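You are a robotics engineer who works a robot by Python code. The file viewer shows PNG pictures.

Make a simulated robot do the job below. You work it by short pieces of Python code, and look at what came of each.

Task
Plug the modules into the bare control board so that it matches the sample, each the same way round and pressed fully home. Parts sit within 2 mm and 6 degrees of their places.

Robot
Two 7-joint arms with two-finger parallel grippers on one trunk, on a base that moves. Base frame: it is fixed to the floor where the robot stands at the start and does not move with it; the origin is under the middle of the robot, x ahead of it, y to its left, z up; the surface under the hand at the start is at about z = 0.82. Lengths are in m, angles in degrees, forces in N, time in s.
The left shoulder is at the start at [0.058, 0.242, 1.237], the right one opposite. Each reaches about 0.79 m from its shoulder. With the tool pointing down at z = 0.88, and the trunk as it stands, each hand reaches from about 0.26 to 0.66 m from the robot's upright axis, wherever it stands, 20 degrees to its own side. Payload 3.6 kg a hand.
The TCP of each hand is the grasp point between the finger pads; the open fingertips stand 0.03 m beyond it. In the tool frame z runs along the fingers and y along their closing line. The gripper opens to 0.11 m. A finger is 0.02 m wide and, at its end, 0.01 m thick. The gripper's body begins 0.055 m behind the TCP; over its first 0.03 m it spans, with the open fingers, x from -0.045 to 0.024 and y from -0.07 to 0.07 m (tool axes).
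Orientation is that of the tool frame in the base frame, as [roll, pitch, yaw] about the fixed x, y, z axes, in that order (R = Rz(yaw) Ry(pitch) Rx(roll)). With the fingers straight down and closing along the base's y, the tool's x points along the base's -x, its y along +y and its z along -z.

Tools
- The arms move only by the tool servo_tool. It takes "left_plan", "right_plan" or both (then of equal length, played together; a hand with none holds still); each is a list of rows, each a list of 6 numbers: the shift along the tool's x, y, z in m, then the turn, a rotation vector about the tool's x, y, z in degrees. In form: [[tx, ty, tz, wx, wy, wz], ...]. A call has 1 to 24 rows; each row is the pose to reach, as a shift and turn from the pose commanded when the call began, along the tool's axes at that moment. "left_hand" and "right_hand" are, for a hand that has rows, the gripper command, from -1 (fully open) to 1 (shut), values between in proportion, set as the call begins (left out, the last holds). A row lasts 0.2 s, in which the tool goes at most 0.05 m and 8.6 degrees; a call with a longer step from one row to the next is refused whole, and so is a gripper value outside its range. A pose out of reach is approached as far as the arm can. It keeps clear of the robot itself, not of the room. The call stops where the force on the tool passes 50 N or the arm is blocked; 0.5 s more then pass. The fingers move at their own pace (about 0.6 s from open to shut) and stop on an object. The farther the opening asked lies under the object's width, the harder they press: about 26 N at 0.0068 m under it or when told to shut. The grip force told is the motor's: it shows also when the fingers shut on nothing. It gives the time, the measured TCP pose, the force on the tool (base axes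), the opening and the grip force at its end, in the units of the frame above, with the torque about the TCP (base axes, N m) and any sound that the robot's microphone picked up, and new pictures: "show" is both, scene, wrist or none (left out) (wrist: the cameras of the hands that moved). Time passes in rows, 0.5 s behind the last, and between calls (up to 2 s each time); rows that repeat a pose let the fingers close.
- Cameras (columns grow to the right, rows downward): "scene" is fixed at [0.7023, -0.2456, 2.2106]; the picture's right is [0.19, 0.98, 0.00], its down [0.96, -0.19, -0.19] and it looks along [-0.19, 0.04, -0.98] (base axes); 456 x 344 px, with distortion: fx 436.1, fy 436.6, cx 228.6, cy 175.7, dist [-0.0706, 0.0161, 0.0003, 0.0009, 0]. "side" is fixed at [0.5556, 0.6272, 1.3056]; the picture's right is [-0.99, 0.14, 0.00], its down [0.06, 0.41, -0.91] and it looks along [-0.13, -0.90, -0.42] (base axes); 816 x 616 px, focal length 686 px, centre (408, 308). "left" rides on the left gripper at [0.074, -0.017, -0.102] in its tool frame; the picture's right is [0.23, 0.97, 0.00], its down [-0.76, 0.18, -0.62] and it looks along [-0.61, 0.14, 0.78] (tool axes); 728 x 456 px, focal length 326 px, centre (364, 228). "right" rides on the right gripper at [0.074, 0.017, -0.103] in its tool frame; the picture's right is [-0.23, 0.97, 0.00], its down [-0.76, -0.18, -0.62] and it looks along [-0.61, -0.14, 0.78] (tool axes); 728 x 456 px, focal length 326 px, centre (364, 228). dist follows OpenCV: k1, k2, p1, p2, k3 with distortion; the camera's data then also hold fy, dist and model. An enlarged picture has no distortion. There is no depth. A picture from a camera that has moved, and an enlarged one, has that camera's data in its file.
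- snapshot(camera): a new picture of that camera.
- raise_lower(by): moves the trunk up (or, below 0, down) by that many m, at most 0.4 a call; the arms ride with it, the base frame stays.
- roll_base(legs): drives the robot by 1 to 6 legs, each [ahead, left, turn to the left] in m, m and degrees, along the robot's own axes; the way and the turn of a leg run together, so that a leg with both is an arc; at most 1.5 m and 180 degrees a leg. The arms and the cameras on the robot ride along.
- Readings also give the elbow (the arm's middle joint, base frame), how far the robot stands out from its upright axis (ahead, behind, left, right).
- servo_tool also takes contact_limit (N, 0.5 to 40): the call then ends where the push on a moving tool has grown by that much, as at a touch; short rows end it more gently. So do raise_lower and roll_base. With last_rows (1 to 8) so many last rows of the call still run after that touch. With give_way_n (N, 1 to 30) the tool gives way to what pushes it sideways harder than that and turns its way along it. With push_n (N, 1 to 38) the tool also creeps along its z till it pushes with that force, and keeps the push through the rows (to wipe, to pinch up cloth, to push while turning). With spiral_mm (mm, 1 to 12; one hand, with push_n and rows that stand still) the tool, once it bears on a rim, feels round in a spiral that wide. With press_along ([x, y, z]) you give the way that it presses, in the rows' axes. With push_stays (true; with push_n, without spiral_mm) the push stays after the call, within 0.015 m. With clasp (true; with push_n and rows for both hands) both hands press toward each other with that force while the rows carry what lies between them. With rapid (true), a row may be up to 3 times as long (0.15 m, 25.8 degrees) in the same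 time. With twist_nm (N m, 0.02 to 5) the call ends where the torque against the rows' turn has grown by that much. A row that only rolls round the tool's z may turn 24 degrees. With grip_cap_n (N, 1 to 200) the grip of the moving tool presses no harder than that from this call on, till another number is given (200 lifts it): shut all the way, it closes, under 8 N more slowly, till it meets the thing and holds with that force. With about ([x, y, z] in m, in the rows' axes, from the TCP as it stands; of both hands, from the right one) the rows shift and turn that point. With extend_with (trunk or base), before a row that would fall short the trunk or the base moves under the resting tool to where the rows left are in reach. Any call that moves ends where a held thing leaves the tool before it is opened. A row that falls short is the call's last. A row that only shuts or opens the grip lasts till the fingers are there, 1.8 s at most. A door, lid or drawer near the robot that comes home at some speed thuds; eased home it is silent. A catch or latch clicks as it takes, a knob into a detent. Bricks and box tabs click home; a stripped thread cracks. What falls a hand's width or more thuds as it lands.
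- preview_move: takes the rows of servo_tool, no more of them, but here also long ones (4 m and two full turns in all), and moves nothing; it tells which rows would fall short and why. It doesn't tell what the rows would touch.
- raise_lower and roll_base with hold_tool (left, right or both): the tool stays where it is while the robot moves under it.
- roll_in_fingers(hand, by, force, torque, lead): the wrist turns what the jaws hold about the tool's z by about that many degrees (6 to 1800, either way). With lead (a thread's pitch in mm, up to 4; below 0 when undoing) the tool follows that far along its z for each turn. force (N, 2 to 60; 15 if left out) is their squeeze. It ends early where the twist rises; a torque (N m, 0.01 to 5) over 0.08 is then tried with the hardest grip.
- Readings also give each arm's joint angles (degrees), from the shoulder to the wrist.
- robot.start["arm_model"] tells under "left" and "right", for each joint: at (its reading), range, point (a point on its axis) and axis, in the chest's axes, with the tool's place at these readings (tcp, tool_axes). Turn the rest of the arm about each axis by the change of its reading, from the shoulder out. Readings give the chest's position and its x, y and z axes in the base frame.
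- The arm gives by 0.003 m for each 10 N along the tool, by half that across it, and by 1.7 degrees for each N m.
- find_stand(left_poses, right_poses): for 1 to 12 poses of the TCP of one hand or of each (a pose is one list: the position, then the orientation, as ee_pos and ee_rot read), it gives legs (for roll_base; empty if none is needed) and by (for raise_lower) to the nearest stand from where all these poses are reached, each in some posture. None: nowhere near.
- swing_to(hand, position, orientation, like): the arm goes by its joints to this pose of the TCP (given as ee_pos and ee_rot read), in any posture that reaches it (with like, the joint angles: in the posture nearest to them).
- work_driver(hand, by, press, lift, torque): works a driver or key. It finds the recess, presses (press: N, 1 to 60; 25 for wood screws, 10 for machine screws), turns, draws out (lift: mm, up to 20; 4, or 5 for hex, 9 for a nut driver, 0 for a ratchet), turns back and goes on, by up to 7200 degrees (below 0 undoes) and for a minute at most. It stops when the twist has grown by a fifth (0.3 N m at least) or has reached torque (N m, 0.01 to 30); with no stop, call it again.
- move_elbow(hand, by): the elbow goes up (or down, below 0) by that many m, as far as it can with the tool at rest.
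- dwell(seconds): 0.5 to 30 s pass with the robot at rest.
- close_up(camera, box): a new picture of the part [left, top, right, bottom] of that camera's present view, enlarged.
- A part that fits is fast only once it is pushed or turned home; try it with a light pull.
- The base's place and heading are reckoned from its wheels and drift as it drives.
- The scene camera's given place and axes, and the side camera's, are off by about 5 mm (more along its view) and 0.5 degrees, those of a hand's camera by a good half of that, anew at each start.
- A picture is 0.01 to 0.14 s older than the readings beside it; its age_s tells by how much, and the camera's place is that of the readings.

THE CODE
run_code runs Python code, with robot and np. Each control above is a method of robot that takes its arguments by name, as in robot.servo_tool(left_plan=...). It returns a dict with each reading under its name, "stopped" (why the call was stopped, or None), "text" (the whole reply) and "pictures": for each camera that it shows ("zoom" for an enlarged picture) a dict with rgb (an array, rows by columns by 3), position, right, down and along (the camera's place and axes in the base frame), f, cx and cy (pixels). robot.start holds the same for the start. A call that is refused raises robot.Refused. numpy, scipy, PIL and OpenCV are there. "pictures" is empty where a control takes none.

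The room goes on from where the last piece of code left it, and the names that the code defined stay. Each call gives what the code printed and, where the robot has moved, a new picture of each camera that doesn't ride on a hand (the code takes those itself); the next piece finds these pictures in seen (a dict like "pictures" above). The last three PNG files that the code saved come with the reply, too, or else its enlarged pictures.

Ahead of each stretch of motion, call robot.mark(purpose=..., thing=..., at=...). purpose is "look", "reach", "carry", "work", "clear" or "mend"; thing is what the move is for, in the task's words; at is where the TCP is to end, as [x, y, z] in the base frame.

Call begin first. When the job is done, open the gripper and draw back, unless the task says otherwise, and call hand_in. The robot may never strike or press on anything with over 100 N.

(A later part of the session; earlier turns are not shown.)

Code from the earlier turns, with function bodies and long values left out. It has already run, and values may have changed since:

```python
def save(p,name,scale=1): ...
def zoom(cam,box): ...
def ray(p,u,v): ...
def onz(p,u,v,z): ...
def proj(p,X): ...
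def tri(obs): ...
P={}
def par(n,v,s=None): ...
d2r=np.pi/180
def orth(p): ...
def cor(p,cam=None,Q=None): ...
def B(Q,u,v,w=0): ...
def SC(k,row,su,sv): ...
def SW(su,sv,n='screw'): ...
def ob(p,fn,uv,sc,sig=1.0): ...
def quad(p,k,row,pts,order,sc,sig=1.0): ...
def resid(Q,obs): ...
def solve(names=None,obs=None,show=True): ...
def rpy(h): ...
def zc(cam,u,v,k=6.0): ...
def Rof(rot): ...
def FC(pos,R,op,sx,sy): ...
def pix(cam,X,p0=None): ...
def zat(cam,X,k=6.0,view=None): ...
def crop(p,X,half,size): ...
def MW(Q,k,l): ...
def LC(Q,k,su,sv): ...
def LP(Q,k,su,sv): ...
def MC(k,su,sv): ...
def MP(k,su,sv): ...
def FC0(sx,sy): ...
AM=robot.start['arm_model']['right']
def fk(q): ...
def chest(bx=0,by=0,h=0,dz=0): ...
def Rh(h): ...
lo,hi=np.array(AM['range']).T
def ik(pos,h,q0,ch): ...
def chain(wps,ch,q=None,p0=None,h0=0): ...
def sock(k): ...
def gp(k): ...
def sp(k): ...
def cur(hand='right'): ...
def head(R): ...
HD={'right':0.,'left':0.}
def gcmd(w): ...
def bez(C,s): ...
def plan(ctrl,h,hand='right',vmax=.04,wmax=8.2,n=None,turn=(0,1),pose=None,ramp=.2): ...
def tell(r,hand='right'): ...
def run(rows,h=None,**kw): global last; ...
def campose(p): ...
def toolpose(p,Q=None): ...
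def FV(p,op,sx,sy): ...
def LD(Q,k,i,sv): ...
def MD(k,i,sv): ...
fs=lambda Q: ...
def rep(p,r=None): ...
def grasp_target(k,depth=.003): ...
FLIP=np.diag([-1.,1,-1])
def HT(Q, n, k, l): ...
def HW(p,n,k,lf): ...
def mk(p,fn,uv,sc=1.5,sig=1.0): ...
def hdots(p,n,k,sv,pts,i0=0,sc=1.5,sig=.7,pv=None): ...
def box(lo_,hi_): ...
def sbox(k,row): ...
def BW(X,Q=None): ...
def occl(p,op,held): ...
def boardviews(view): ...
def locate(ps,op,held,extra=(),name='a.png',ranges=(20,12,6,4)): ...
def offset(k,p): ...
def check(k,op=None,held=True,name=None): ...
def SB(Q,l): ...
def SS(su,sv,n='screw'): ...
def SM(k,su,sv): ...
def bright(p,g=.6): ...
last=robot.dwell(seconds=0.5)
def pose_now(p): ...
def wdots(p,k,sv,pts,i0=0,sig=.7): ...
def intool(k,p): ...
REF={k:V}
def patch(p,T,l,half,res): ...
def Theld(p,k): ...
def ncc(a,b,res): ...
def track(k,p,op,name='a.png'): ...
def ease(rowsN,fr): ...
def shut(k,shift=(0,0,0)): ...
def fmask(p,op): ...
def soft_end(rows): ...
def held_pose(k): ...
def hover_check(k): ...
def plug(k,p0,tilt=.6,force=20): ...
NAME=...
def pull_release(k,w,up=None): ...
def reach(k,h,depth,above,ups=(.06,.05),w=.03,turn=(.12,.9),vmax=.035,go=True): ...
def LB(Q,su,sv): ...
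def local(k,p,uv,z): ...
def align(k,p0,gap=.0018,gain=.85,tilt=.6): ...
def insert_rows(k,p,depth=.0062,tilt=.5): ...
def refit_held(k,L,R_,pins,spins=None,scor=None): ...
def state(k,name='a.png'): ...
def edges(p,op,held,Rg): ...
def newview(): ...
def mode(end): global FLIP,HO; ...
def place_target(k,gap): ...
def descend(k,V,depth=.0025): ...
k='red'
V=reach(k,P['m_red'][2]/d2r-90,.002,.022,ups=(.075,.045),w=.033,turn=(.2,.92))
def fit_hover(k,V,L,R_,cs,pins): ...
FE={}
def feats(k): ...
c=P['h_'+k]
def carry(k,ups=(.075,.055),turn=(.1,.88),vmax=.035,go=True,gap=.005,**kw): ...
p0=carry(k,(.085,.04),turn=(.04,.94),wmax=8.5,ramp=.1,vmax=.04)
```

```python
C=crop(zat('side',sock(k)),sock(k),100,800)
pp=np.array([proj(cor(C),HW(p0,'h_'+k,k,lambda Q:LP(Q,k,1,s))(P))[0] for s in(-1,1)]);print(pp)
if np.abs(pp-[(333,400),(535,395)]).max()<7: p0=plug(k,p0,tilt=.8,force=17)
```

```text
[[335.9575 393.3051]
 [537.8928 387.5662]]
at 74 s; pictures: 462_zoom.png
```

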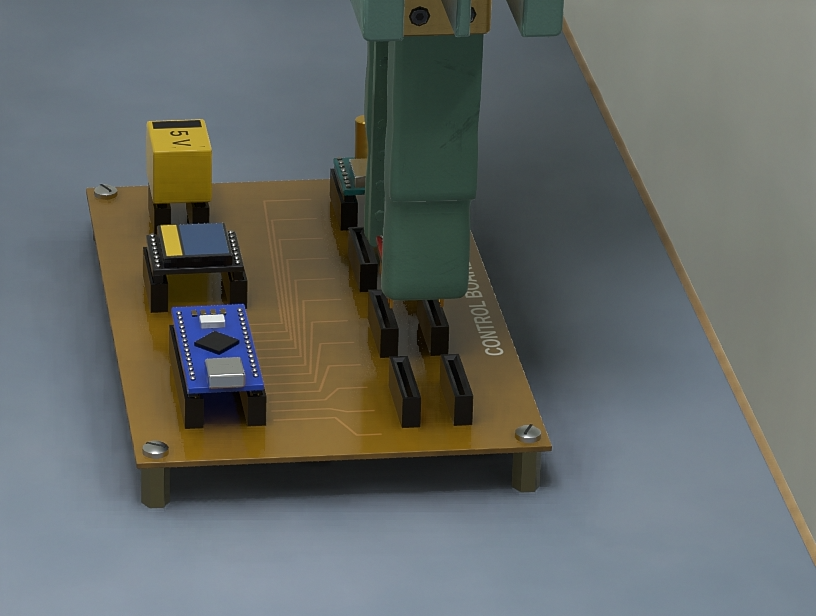

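```python
P['h_red'][:3]+=[-.0002,0,.00035]
p0=plug(k,p0,tilt=.8,force=17)
```

```text
pin tips from socket mouth (along, across, up) mm [0.49 0.58 5.32] turn [-0.67  2.2  -0.05]
75.8 stopped in row 8 (right hand): the force on the tool changed by as much as was asked; the commanded pose now lies on the row's line, as far along as the tool got ee_pos=[0.3545, -0.2754, 0.8775] ee_rot=[178.4, -0.6, 176.5] contact_force=[-0.5, 0.4, 0.1] torque=[-0.01, 0.07, 0.01] gripper_width=0.0199 finger_force=26.5 joint angles=[44.1, 61.3, -63.6, 121.4, 91.9, -100.4, 90.3] [0.038, 0.0002, 1.2401]
  > right joints allow a turn about the tool's z of: [80.0, -260.0]
  > stopped in row 8 (right hand): the force on the tool changed by as much as was asked; the commanded pose now lies on the row's line, as far along as the tool got
edges 436 median 0.18 bias 0.11 view [-0.84 -1.81  0.12 -4.01  0.58  0.99]
fit [ 0.3536 -0.2756  0.8756] [178.49  -0.32 176.56] | pic [ 0.3547 -0.2752  0.8765] [178.5   -0.56 176.59] | read [0.3545, -0.2754, 0.8775] [178.4, -0.6, 176.5]
pin tips from socket mouth (along, across, up) mm [ 0.42 -0.22 -1.85] turn [ 0.19  0.32 -0.04]
77.0 None ee_pos=[0.3539, -0.2762, 0.8707] ee_rot=[178.5, -0.3, 176.8] contact_force=[-2.6, -2.2, 16.4] torque=[-0.07, 0.04, -0.03] gripper_width=0.0199 finger_force=25.8 joint angles=[43.4, 61.0, -63.7, 120.7, 90.7, -99.5, 89.5] [0.0371, 0.0008, 1.2389]
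  > right joints allow a turn about the tool's z of: [80.0, -260.0]
  > heard: snap
edges 412 median 0.18 bias 0.11 view [-0.69 -1.87 -0.02 -3.15 -1.23  3.92]
fit [ 0.3534 -0.2757  0.8708] [178.49  -0.03 176.61] | pic [ 0.3547 -0.2753  0.8717] [178.53  -0.22 176.84] | read [0.3539, -0.2762, 0.8707] [178.5, -0.3, 176.8]
pin tips from socket mouth (along, across, up) mm [ 0.31 -0.17 -6.61] turn [-0.1   0.32  0.01]
at 77 s; pictures: scene, side, a.png, c.png
```

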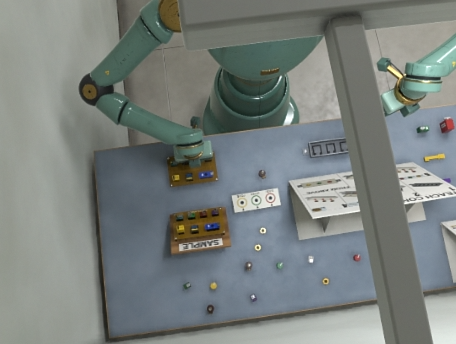

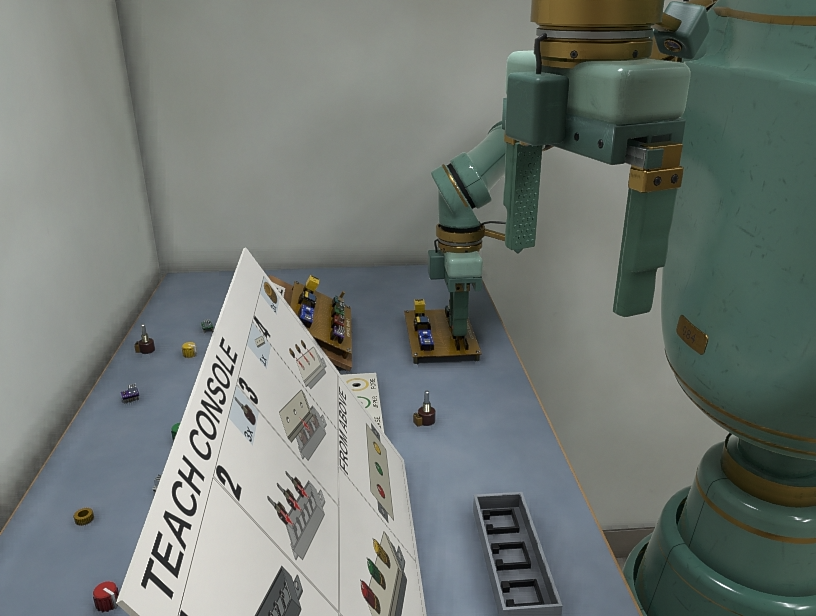

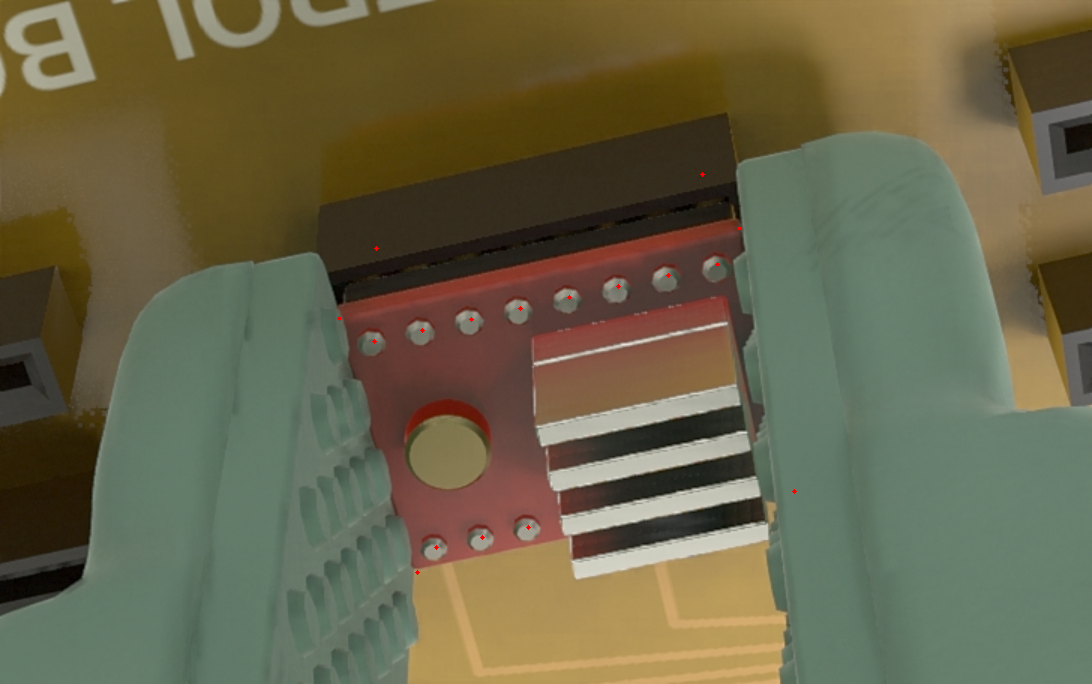

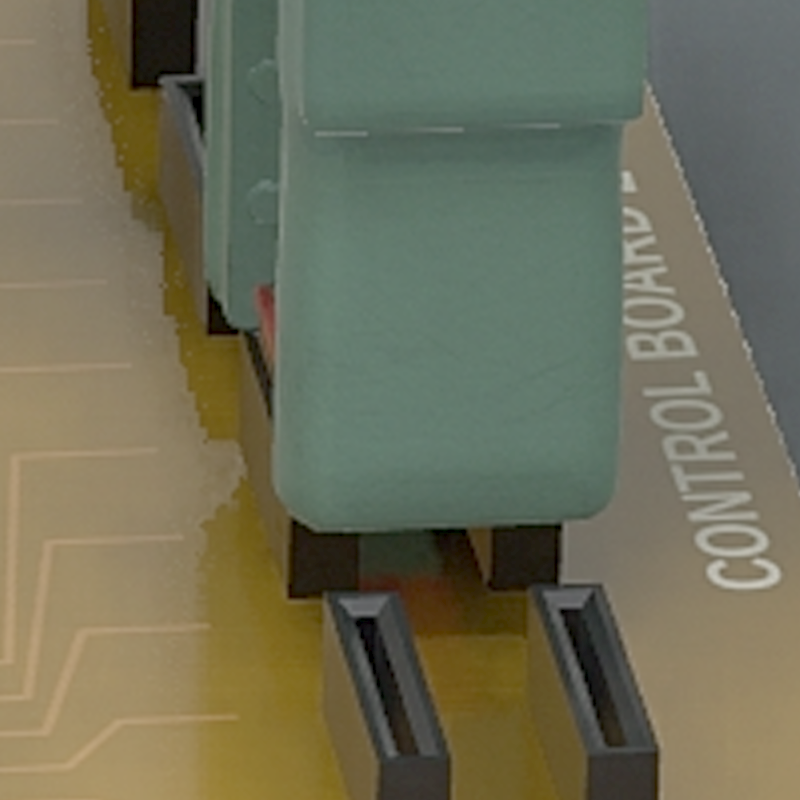

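```python
p0=pull_release(k,.026,up=last['right_contact_force'][2]/2500+.001)
def best(pos,h,ch):
    out=[]
    for q0 in ([50,70,-70,60,110,-85,0],[45,100,-90,125,70,-70,0],[20,100,-60,120,80,-70,0]):
        for q7 in(-110,110):
            q,e=ik(np.array(pos),h,np.array(q0[:6]+[q7],float),ch);out.append((e>.3,-np.minimum(q-lo,hi-q).min(),q,e))
    o=min(out,key=lambda x:x[:2]);return o[2].round(0),round(o[3],1),(ch[0]+ch[1]@fk(o[2])[2][3]).round(2)
for b in [(.115,.10,35,0),(.12,.13,30,0),(.09,.08,45,0),(.12,.0,25,0)]:
    ch=chest(*b);print(b,'shoulder',ch[0]+ch[1]@AM['point'][1])
    for nm,pos,h in[('green',gp('green'),-72),('gs',sp('green'),87),('purple',gp('purple'),200),('ps',sp('purple'),87),('purple end',gp('purple'),110),('ps end',sp('purple'),-3)]:
        print('  ',nm,*best(pos,h,ch))
```

```text
78.0 None ee_pos=[0.3541, -0.2763, 0.8708] ee_rot=[178.5, -0.4, 176.6] contact_force=[-1.0, 1.6, -5.7] torque=[0.0, 0.03, 0.01] gripper_width=0.0199 finger_force=26.0 joint angles=[43.5, 61.1, -63.7, 120.9, 91.0, -99.6, 89.7] [0.0379, -0.0005, 1.2403]
  > right joints allow a turn about the tool's z of: [80.0, -260.0]
edges 410 median 0.18 bias 0.11 view [-1.03 -1.55  0.68 -3.17  0.61  2.88]
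fit [ 0.3535 -0.2758  0.8708] [178.43  -0.27 176.61] | pic [ 0.3542 -0.2751  0.8721] [178.52  -0.47 176.72] | read [0.3541, -0.2763, 0.8708] [178.5, -0.4, 176.6]
pin tips from socket mouth (along, across, up) mm [ 0.27 -0.16 -6.57] turn [0.14 0.26 0.01]
79.1 None ee_pos=[0.354, -0.2764, 0.8711] ee_rot=[178.5, -0.4, 176.6] contact_force=[-0.5, -0.6, -0.5] torque=[0.02, -0.02, 0.04] gripper_width=0.026 finger_force=0.0 joint angles=[43.5, 61.1, -63.8, 121.0, 91.0, -99.6, 89.7] [0.0379, -0.0004, 1.2404]
  > right joints allow a turn about the tool's z of: [80.0, -260.0]
edges 345 median 0.2 bias 0.08 view [-0.94 -1.31  0.89 -2.88  0.24  3.01]
fit [ 0.3537 -0.2759  0.871 ] [178.46  -0.28 176.57] | pic [ 0.3541 -0.2751  0.8723] [178.54  -0.46 176.71] | read [0.354, -0.2764, 0.8711] [178.5, -0.4, 176.6]
pin tips from socket mouth (along, across, up) mm [ 0.21 -0.35 -7.4 ] turn [ 0.15  0.28 -0.03]
(0.115, 0.1, 35, 0) shoulder [ 0.3004 -0.0652  1.2376]
   green [ 15.  85. -51.  49. 134. -66.  79.] 0.0 [ 0.5  -0.3   1.19]
   gs [  20.  115. -121.  130.  129.   24. -118.] 0.0 [ 0.44 -0.33  1.34]
   purple [  42.   67.  -47.   55.  104.  -86. -158.] 0.0 [ 0.54 -0.24  1.13]
   ps [  16.  111. -111.  142.   -9.  -37.   56.] 0.0 [ 0.45 -0.33  1.32]
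   purple end [ 40.  66. -42.  55. 103. -88. -67.] 0.1 [ 0.54 -0.24  1.13]
   ps end [  23.  112. -116.  142.  156.   36.  -58.] 0.0 [ 0.44 -0.33  1.32]
(0.12, 0.13, 30, 0) shoulder [ 0.2903 -0.0508  1.2376]
   green [ 26.  75. -41.  39. 119. -79.  80.] 0.0 [ 0.49 -0.28  1.15]
   gs [  15.  116. -112.  127.  131.   18. -118.] 0.0 [ 0.41 -0.32  1.34]
   purple [  49.   61.  -48.   48.  101.  -90. -162.] 0.0 [ 0.53 -0.21  1.12]
   ps [  77.  138. -138.  139.   57.  -50.  -29.] 0.0 [ 0.21 -0.35  1.29]
   purple end [ 48.  60. -45.  48. 100. -91. -72.] 0.1 [ 0.53 -0.21  1.12]
   ps end [  57.  125. -132.  139.   37.  -35.   84.] 0.0 [ 0.31 -0.35  1.32]
(0.09, 0.08, 45, 0) shoulder [ 0.3013 -0.0505  1.2376]
   green [  35.   90.  -97.   45.  -45.   58. -148.] 0.1 [ 0.53 -0.26  1.21]
   gs [   7.  107. -123.  127.  106.   41.  -95.] 0.0 [ 0.51 -0.28  1.3 ]
   purple [  27.   77.  -43.   54.  114.  -78. -163.] 0.0 [ 0.55 -0.22  1.16]
   ps [  15.  109. -121.  139.  134.   41. -122.] 0.0 [ 0.5  -0.28  1.31]
   purple end [ 23.  76. -35.  54. 112. -80. -72.] 0.1 [ 0.55 -0.23  1.15]
   ps end [  -2.  106. -107.  139.  128.   45.  -26.] 0.1 [ 0.52 -0.27  1.3 ]
(0.12, 0.0, 25, 0) shoulder [ 0.2739 -0.1949  1.2376]
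   green [ 39.  72. -51.  67. 105. -83. 112.] 0.0 [ 0.47 -0.42  1.15]
   gs [  91.  128. -145.  144.   58.  -66.  -15.] 13.9 [ 0.22 -0.5   1.23]
   purple [  61.   42.  -57.   48.   94.  -95. -146.] 0.0 [ 0.55 -0.28  1.11]
   ps [  53.   92. -116.  144.   48.  -61.   25.] 38.0 [ 0.41 -0.48  1.22]
   purple end [ 60.  42. -55.  48.  94. -96. -56.] 0.1 [ 0.55 -0.28  1.11]
   ps end [  54.   92. -117.  144.   48.  -61.  115.] 38.0 [ 0.41 -0.48  1.22]
at 79 s; pictures: scene, side, a.png, c.png
```

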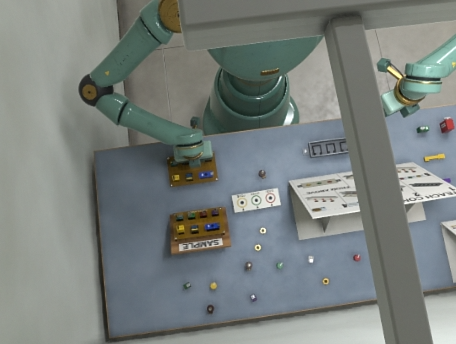

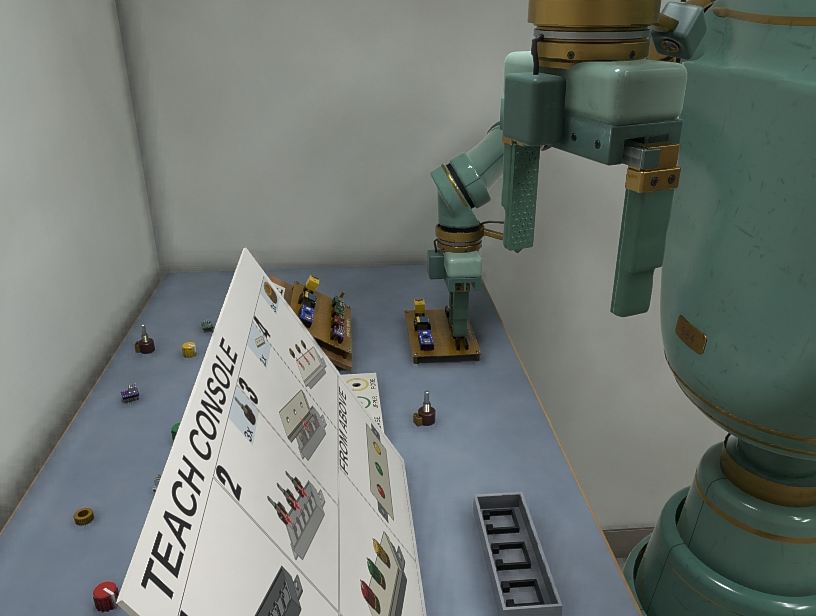

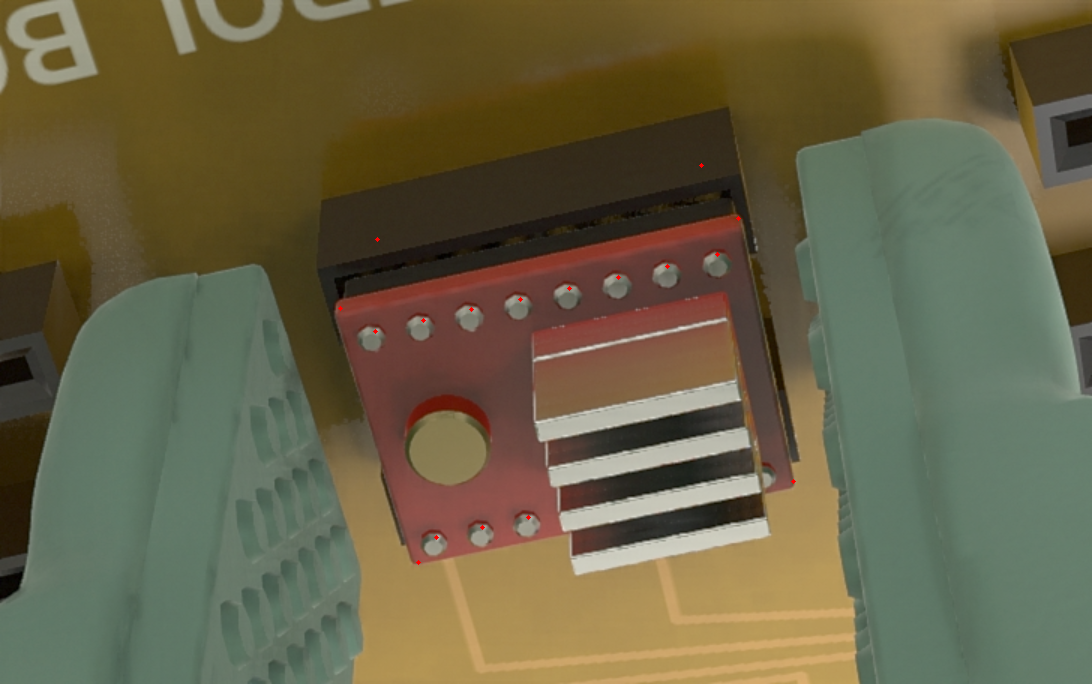

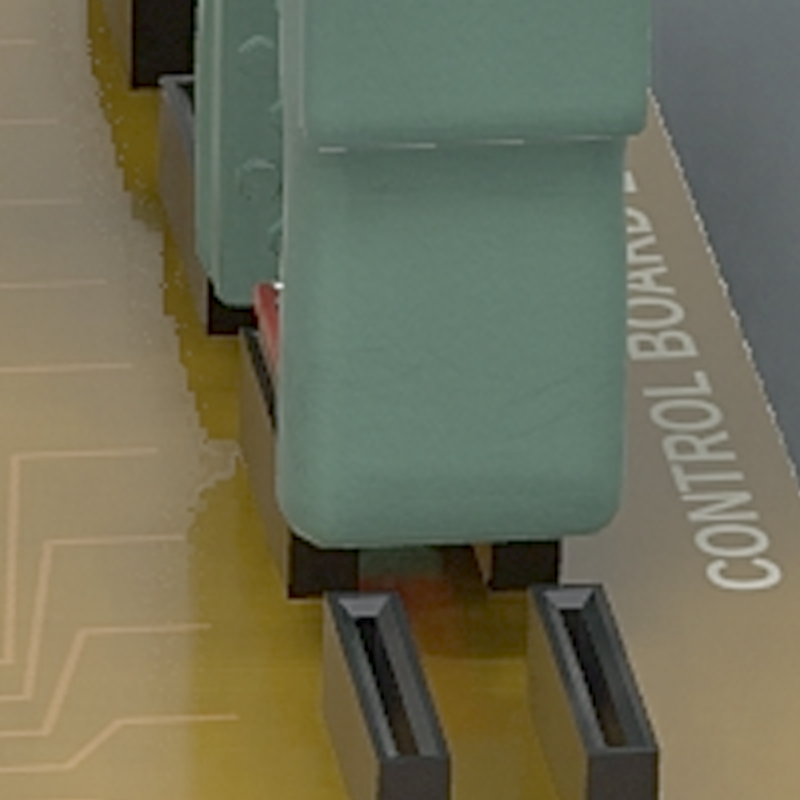

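```python
sdp=cor(robot.start['pictures']['side'],'side');print('table right edge',onz(sdp,163,272,.8185),onz(sdp,474,264,.8185))
print('sample far edge',SB(P,[0,-.095,-.02]))
mode(False);k='green'
t,R=cur();mid=np.array([0.43,-0.39,0.99])
rows=plan([t+[0,0,.09],mid],-50,turn=(.2,1),vmax=.035);print(plan.pts)
pv=robot.preview_move(right_plan=rows)['text'];print(pv);assert pv.startswith('every row')
robot.mark(purpose='reach',thing=NAME[k],at=[float(v) for v in grasp_target(k,.002)])
run(rows,-50,right_hand=gcmd(.03))
last=robot.roll_base(legs=[[0.115,-0.01,11]]);tell(last);print(last['robot x, y, heading'],last['stands out'])
save(bright(crop(zat('side',sock('red')),sock('red'),130,780),.6),'c.png')
```

```text
table right edge [ 0.8519 -0.6449  0.8185] [ 0.253  -0.5994  0.8185]
sample far edge [ 0.6444 -0.3106  0.903 ]
[[  0.3542  -0.2767   0.8802  -3.4   ]
 [  0.3573  -0.2813   0.9057  -3.8101]
 [  0.3627  -0.2894   0.925  -11.4589]
 [  0.3708  -0.3015   0.9422 -19.1078]
 [  0.3814  -0.3174   0.9572 -26.7567]
 [  0.3948  -0.3373   0.9701 -34.4056]
 [  0.4107  -0.3611   0.981  -42.0545]
 [  0.4251  -0.3826   0.988  -48.0814]
 [  0.43    -0.39     0.99   -50.    ]]
every row is in reach
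81.3 None ee_pos=[0.4303, -0.3909, 0.9929] ee_rot=[-179.8, -0.2, 129.5] contact_force=[0.2, 0.5, 0.0] torque=[0.03, 0.04, -0.02] gripper_width=0.0301 finger_force=0.0 joint angles=[62.8, 70.0, -59.6, 106.8, 116.3, -112.6, 121.0] [0.038, -0.0003, 1.2404]
  > right joints allow a turn about the tool's z of: [50.0, -320.0]
83.3 None ee_pos=[0.6123, -0.3012, 0.9938] ee_rot=[-179.8, 0.0, 140.5] contact_force=[-0.6, -0.4, -0.2] torque=[0.02, -0.05, -0.01] gripper_width=0.0301 finger_force=0.1 joint angles=[62.7, 70.0, -59.6, 107.0, 116.2, -112.6, 121.0] [0.1539, 0.0065, 1.2396]
[0.1168, 0.004, 10.9] [0.487, 0.307, 0.546, 0.598]
at 83 s; pictures: scene, side, c.png
```

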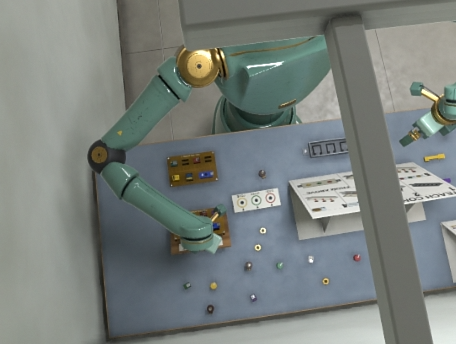

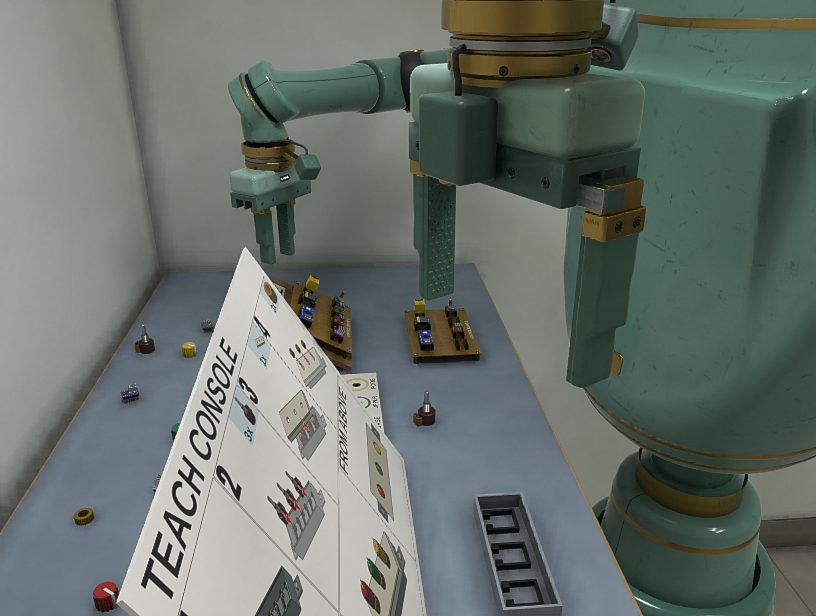

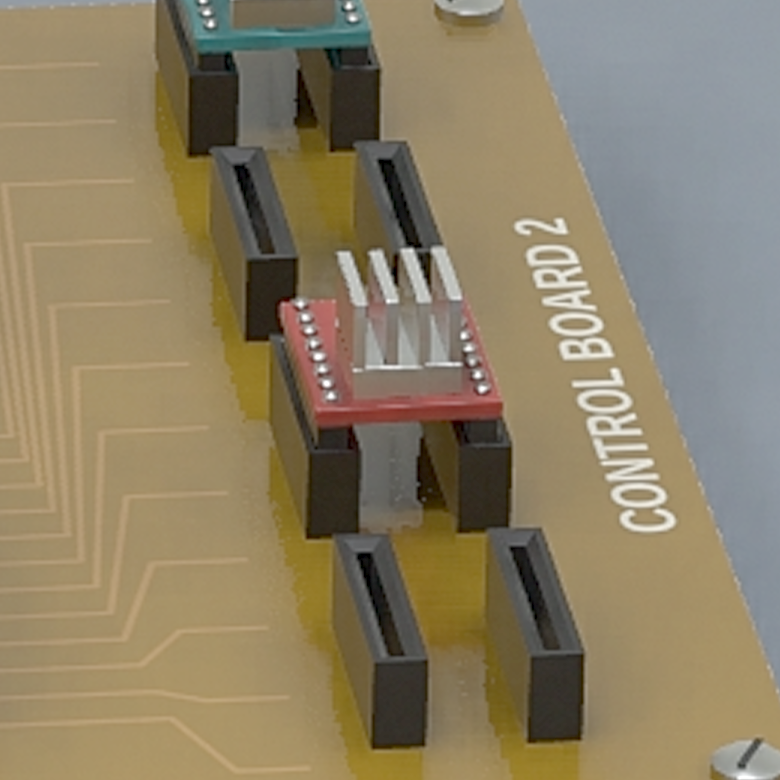

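```python
g=grasp_target(k,.002);hov=g+[0,0,.024];h=P['m_'+k][2]/d2r
rows=soft_end(plan([hov+[0,0,.115],hov],h,vmax=.03,turn=(0,.9)));print(plan.pts)
t,R=cur();e=plan([g],h,n=3)[-1]
pv=robot.preview_move(right_plan=rows+[e])['text'];print(pv);assert pv.startswith('every row')
run(rows,h)
def wideview():
    v=newview();par(v,P[v],[.006,.006,.006,.004,.004,.004]);return v
V=zc('right',366,152);V['view']=wideview();save(bright(V,.7),'a.png',1.5)
```

```text
[[  0.6193  -0.3054   0.9938 -40.5224]
 [  0.6398  -0.318    0.9926 -43.7345]
 [  0.6645  -0.333    0.9879 -48.0903]
 [  0.6881  -0.3474   0.9785 -53.0427]
 [  0.709   -0.3602   0.9626 -58.6007]
 [  0.7246  -0.3697   0.9398 -64.4447]
 [  0.7334  -0.375    0.9125 -70.0005]
 [  0.736   -0.3766   0.8886 -71.8198]
 [  0.7362  -0.3767   0.8805 -71.8198]]
every row is in reach
85.9 None ee_pos=[0.7372, -0.3771, 0.8786] ee_rot=[-179.7, -0.1, 108.4] contact_force=[0.1, 0.0, 0.0] torque=[0.01, -0.01, -0.01] gripper_width=0.0301 finger_force=0.0 joint angles=[62.4, 48.1, -58.1, 52.0, 99.2, -97.4, 111.4] [0.1544, 0.0084, 1.239]
  > right joints allow a turn about the tool's z of: [60.0, -280.0]
at 86 s; pictures: scene, side, a.png
```

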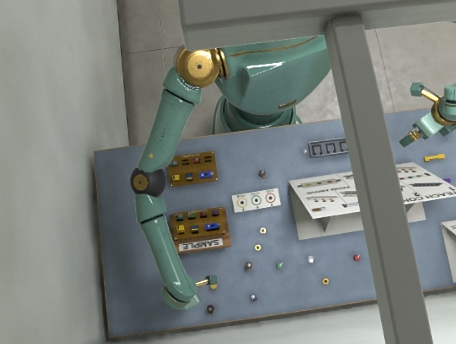

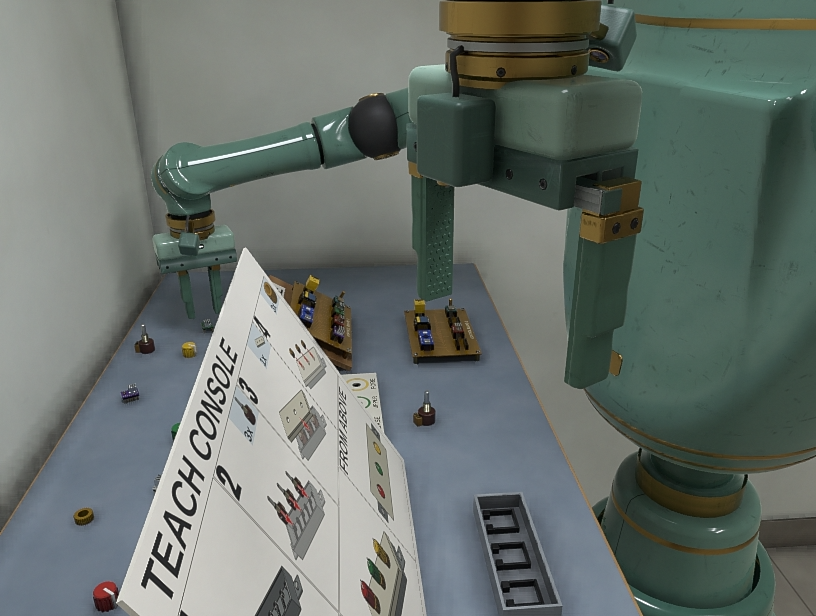

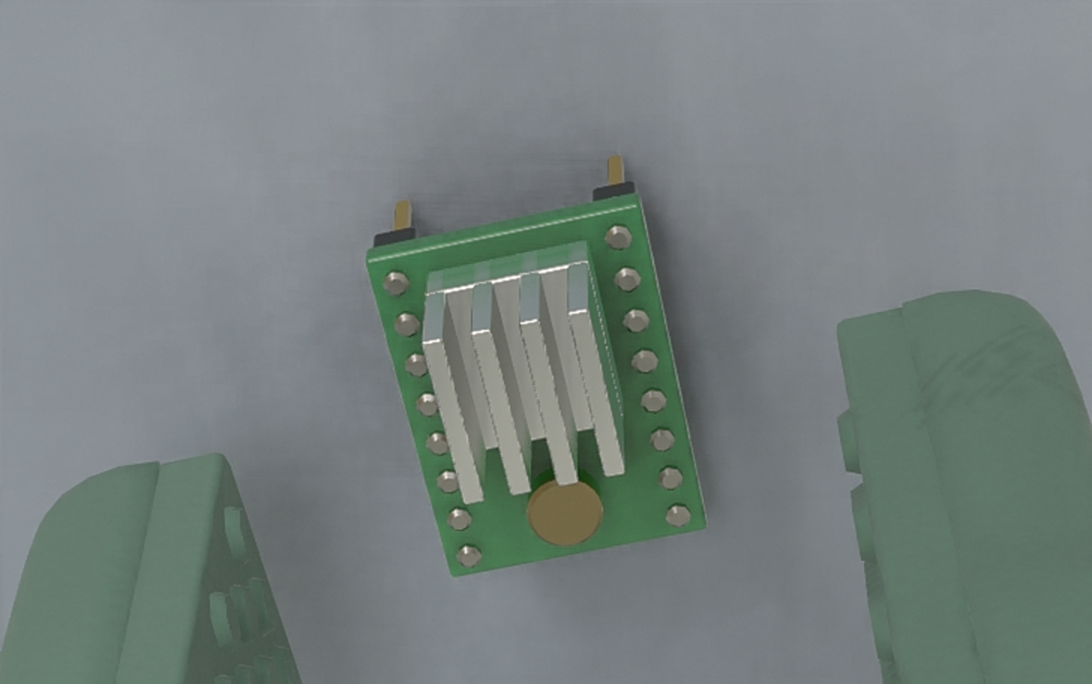

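```python
fit_hover(k,V,[(395,285),(406,326),(417,366),(428,406),(438,445),(449,483),(459,520),(469,557)],[(618,239),(627,281),(636,322),(645,362),(653,402),(662,441),(670,479),(679,517)],{(-1,-1):(365,263),(-1,1):(640,204),(1,1):(707,528),(1,-1):(452,577)},{(-1,-1):(404,205),(-1,1):(615,159)})
FE[k]=[LD(P,k,i,sv)-[0,0,.0004] for sv in(-1,1) for i in range(8)]+[LC(P,k,su,sv) for su in(-1,1) for sv in(-1,1)]+[LP(P,k,-1,sv) for sv in(-1,1)]
W=descend(k,V,.0023);c=P['h_'+k]
if .0273<c[2]<.0282 and np.abs(c[:2]).max()<.0015: W=shut(k)
```

```text
rms 0.44 max 1.09 16
v56 [ 0.59 -3.48 -1.24 -5.48 -0.09  0.88] +- [0.72 0.67 0.37 3.39 3.58 3.69]
m_green [  736.19  -376.71 -1256.59] +- [0.4 0.4 4.3]
fit [ 0.7377 -0.3755  0.8776] [-179.73    0.18  108.51] | pic [ 0.7374 -0.3785  0.8784] [-179.78   -0.13  108.55] | read [0.7372, -0.3771, 0.8786] [-179.7, -0.1, 108.4]
module top in tool mm [-0.52 -1.56 49.17] [-0.27  0.19  0.5 ]
[-0.0006 -0.0017  0.0215 -0.269   0.1852  0.5021]
87.1 None ee_pos=[0.7345, -0.378, 0.8583] ee_rot=[179.8, 0.1, 108.0] contact_force=[1.0, 0.6, -0.4] torque=[-0.03, 0.0, 0.0] gripper_width=0.0301 finger_force=0.1 joint angles=[60.5, 46.8, -58.0, 49.7, 97.0, -93.5, 109.2] [0.1545, 0.0084, 1.239]
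  > right joints allow a turn about the tool's z of: [60.0, -280.0]
rms 0.7 max 2.22 1
rms 0.68 max 2.14 1
h_green [-0.13  0.21 27.88  1.03  6.14 -0.71] +- [0.06 0.01 0.11 1.95 1.96 0.96]
coarse 0.72 points 22
87.6 None ee_pos=[0.7348, -0.3784, 0.8587] ee_rot=[179.6, -0.3, 107.9] contact_force=[-0.5, 0.1, 0.2] torque=[0.01, 0.02, -0.03] gripper_width=0.0148 finger_force=26.0 joint angles=[60.5, 46.8, -57.7, 49.4, 97.3, -93.3, 108.7] [0.1545, 0.0084, 1.239]
  > right joints allow a turn about the tool's z of: [60.0, -280.0]
rms 0.4 max 0.9 5
rms 3.09 max 7.61 2
h_green [  0.09  -0.03  26.15 -33.73  -0.69   3.93] +- [0.1  0.03 0.19 3.17 2.8  2.35]
coarse 0.45 points 11
at 88 s; pictures: scene, side, a.png
```

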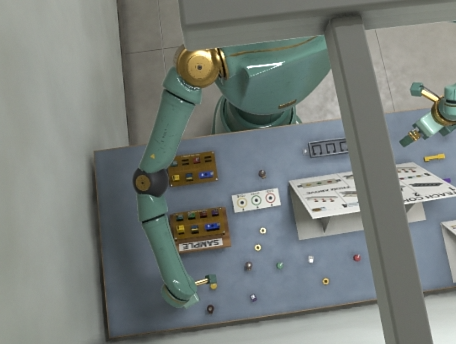

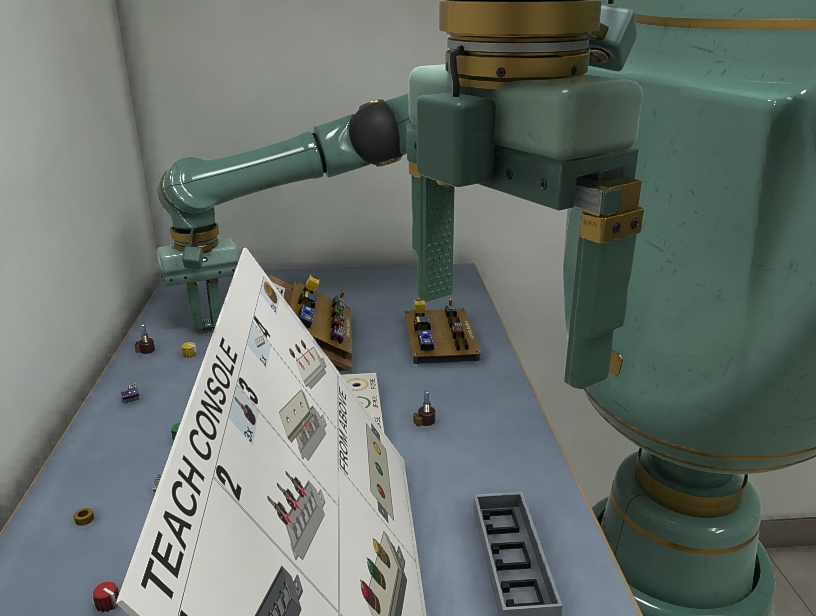

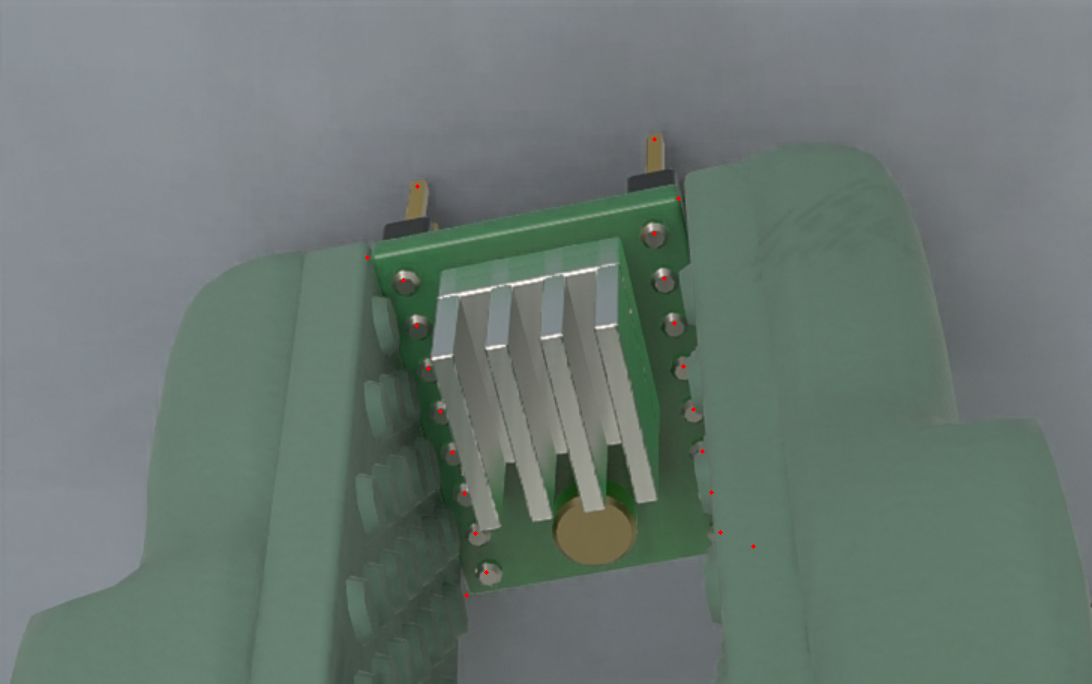

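```python
g,h=place_target(k,.006)
robot.mark(purpose='carry',thing=NAME[k],at=[float(v) for v in g-[0,0,.012]])
t,R=cur();mid=np.array([0.57,-0.255,0.985])
rows=plan([t+[0,0,.10],t+[-.01,.01,.15],mid],40,turn=(.12,1),vmax=.035,ramp=.15);print(plan.pts)
pv=robot.preview_move(right_plan=rows)['text'];print(pv);assert pv.startswith('every row')
run(rows,40);assert last['stopped'] is None
last=robot.roll_base(legs=[[-0.085,0.007,-10]]);tell(last);print(last['robot x, y, heading']);HD['right']=30;assert last['stopped'] is None
t,R=cur()
rows=soft_end(plan([g+[0,0,.07],g+[0,0,.001]],h,vmax=.03,turn=(0,.85)));print(plan.pts)
pv=robot.preview_move(right_plan=rows)['text'];print(pv);assert pv.startswith('every row')
run(rows,h)
v=wideview();p0,ps=boardviews(v);V=zc('right',366,172);V['view']=v;save(bright(V,.7),'a.png',1.5)
locate(ps+[V],.0148,k,name='b.png',ranges=(36,28,20,12,6,4));rep(p0);offset(k,p0)
save(bright(crop(zat('side',sock(k)),sock(k),100,800),.6),'c.png')
```

```text
[[  0.7348  -0.3784   0.8649 -72.1   ]
 [  0.7345  -0.3781   0.8835 -72.1   ]
 [  0.7335  -0.3773   0.9026 -67.064 ]
 [  0.7319  -0.3759   0.9175 -59.2102]
 [  0.7293  -0.3739   0.931  -51.3564]
 [  0.7257  -0.371    0.9433 -43.5026]
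 [  0.7208  -0.3672   0.9542 -35.6488]
 [  0.7144  -0.3623   0.9638 -27.795 ]
 [  0.7064  -0.3561   0.972  -19.9412]
 [  0.6965  -0.3486   0.9787 -12.0874]
 [  0.6845  -0.3396   0.984   -4.2336]
 [  0.6703  -0.329    0.9878   3.6202]
 [  0.6537  -0.3167   0.9901  11.474 ]
 [  0.6345  -0.3024   0.9908  19.3278]
 [  0.6125  -0.2862   0.9899  27.1816]
 [  0.5899  -0.2696   0.9877  34.3207]
 [  0.575   -0.2586   0.9857  38.6211]
 [  0.57    -0.255    0.985   40.    ]]
every row is in reach
91.7 None ee_pos=[0.57, -0.2545, 0.9817] ee_rot=[-179.8, -0.3, -140.3] contact_force=[0.3, 0.7, -0.8] torque=[-0.01, -0.02, 0.02] gripper_width=0.0148 finger_force=26.6 joint angles=[56.0, 67.6, -55.0, 118.4, 114.7, -116.0, 55.6] [0.1545, 0.0084, 1.239]
  > right joints allow a turn about the tool's z of: [120.0, -250.0]
93.3 None ee_pos=[0.4351, -0.3312, 0.9829] ee_rot=[-179.9, -0.2, -150.2] contact_force=[0.5, 0.2, 0.7] torque=[-0.03, -0.02, 0.0] gripper_width=0.0148 finger_force=26.1 joint angles=[56.0, 67.6, -55.0, 118.4, 114.8, -116.0, 55.6] [0.072, -0.0006, 1.2394]
[0.0312, 0.0026, 1.0]
[[ 0.4303 -0.3301  0.9811 31.7543]
 [ 0.4169 -0.327   0.9753 37.6171]
 [ 0.4009 -0.3234  0.9666 45.4342]
 [ 0.3872 -0.3203  0.9569 53.2513]
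 [ 0.3757 -0.3176  0.9461 61.0684]
 [ 0.3665 -0.3155  0.9343 68.8855]
 [ 0.3596 -0.3139  0.9215 76.7026]
 [ 0.3548 -0.3129  0.9076 84.5197]
 [ 0.3522 -0.3123  0.8905 86.8809]
 [ 0.352  -0.3122  0.8833 86.8809]]
every row is in reach
96.0 None ee_pos=[0.3523, -0.3119, 0.8828] ee_rot=[179.8, 0.0, -93.5] contact_force=[0.8, 0.1, 0.3] torque=[-0.02, -0.04, -0.02] gripper_width=0.015 finger_force=25.8 joint angles=[34.0, 71.1, -56.4, 128.5, 89.4, -96.8, -2.1] [0.0693, -0.0004, 1.2388]
  > right joints allow a turn about the tool's z of: [170.0, -170.0]
edges 187 median 0.08 bias 0.04 view [ 0.02 -0.88  0.81 -4.42  1.83 -1.91]
fit [ 0.3515 -0.3103  0.8829] [179.83   0.29 -93.19] | pic [ 0.3517 -0.3106  0.8838] [179.78   0.04 -93.34] | read [0.3523, -0.3119, 0.8828] [179.8, 0.0, -93.5]
pin tips from socket mouth (along, across, up) mm [2.08 0.68 6.6 ] turn [ 2.11 -0.33 -0.07]
at 96 s; pictures: scene, side, a.png, b.png, c.png
```

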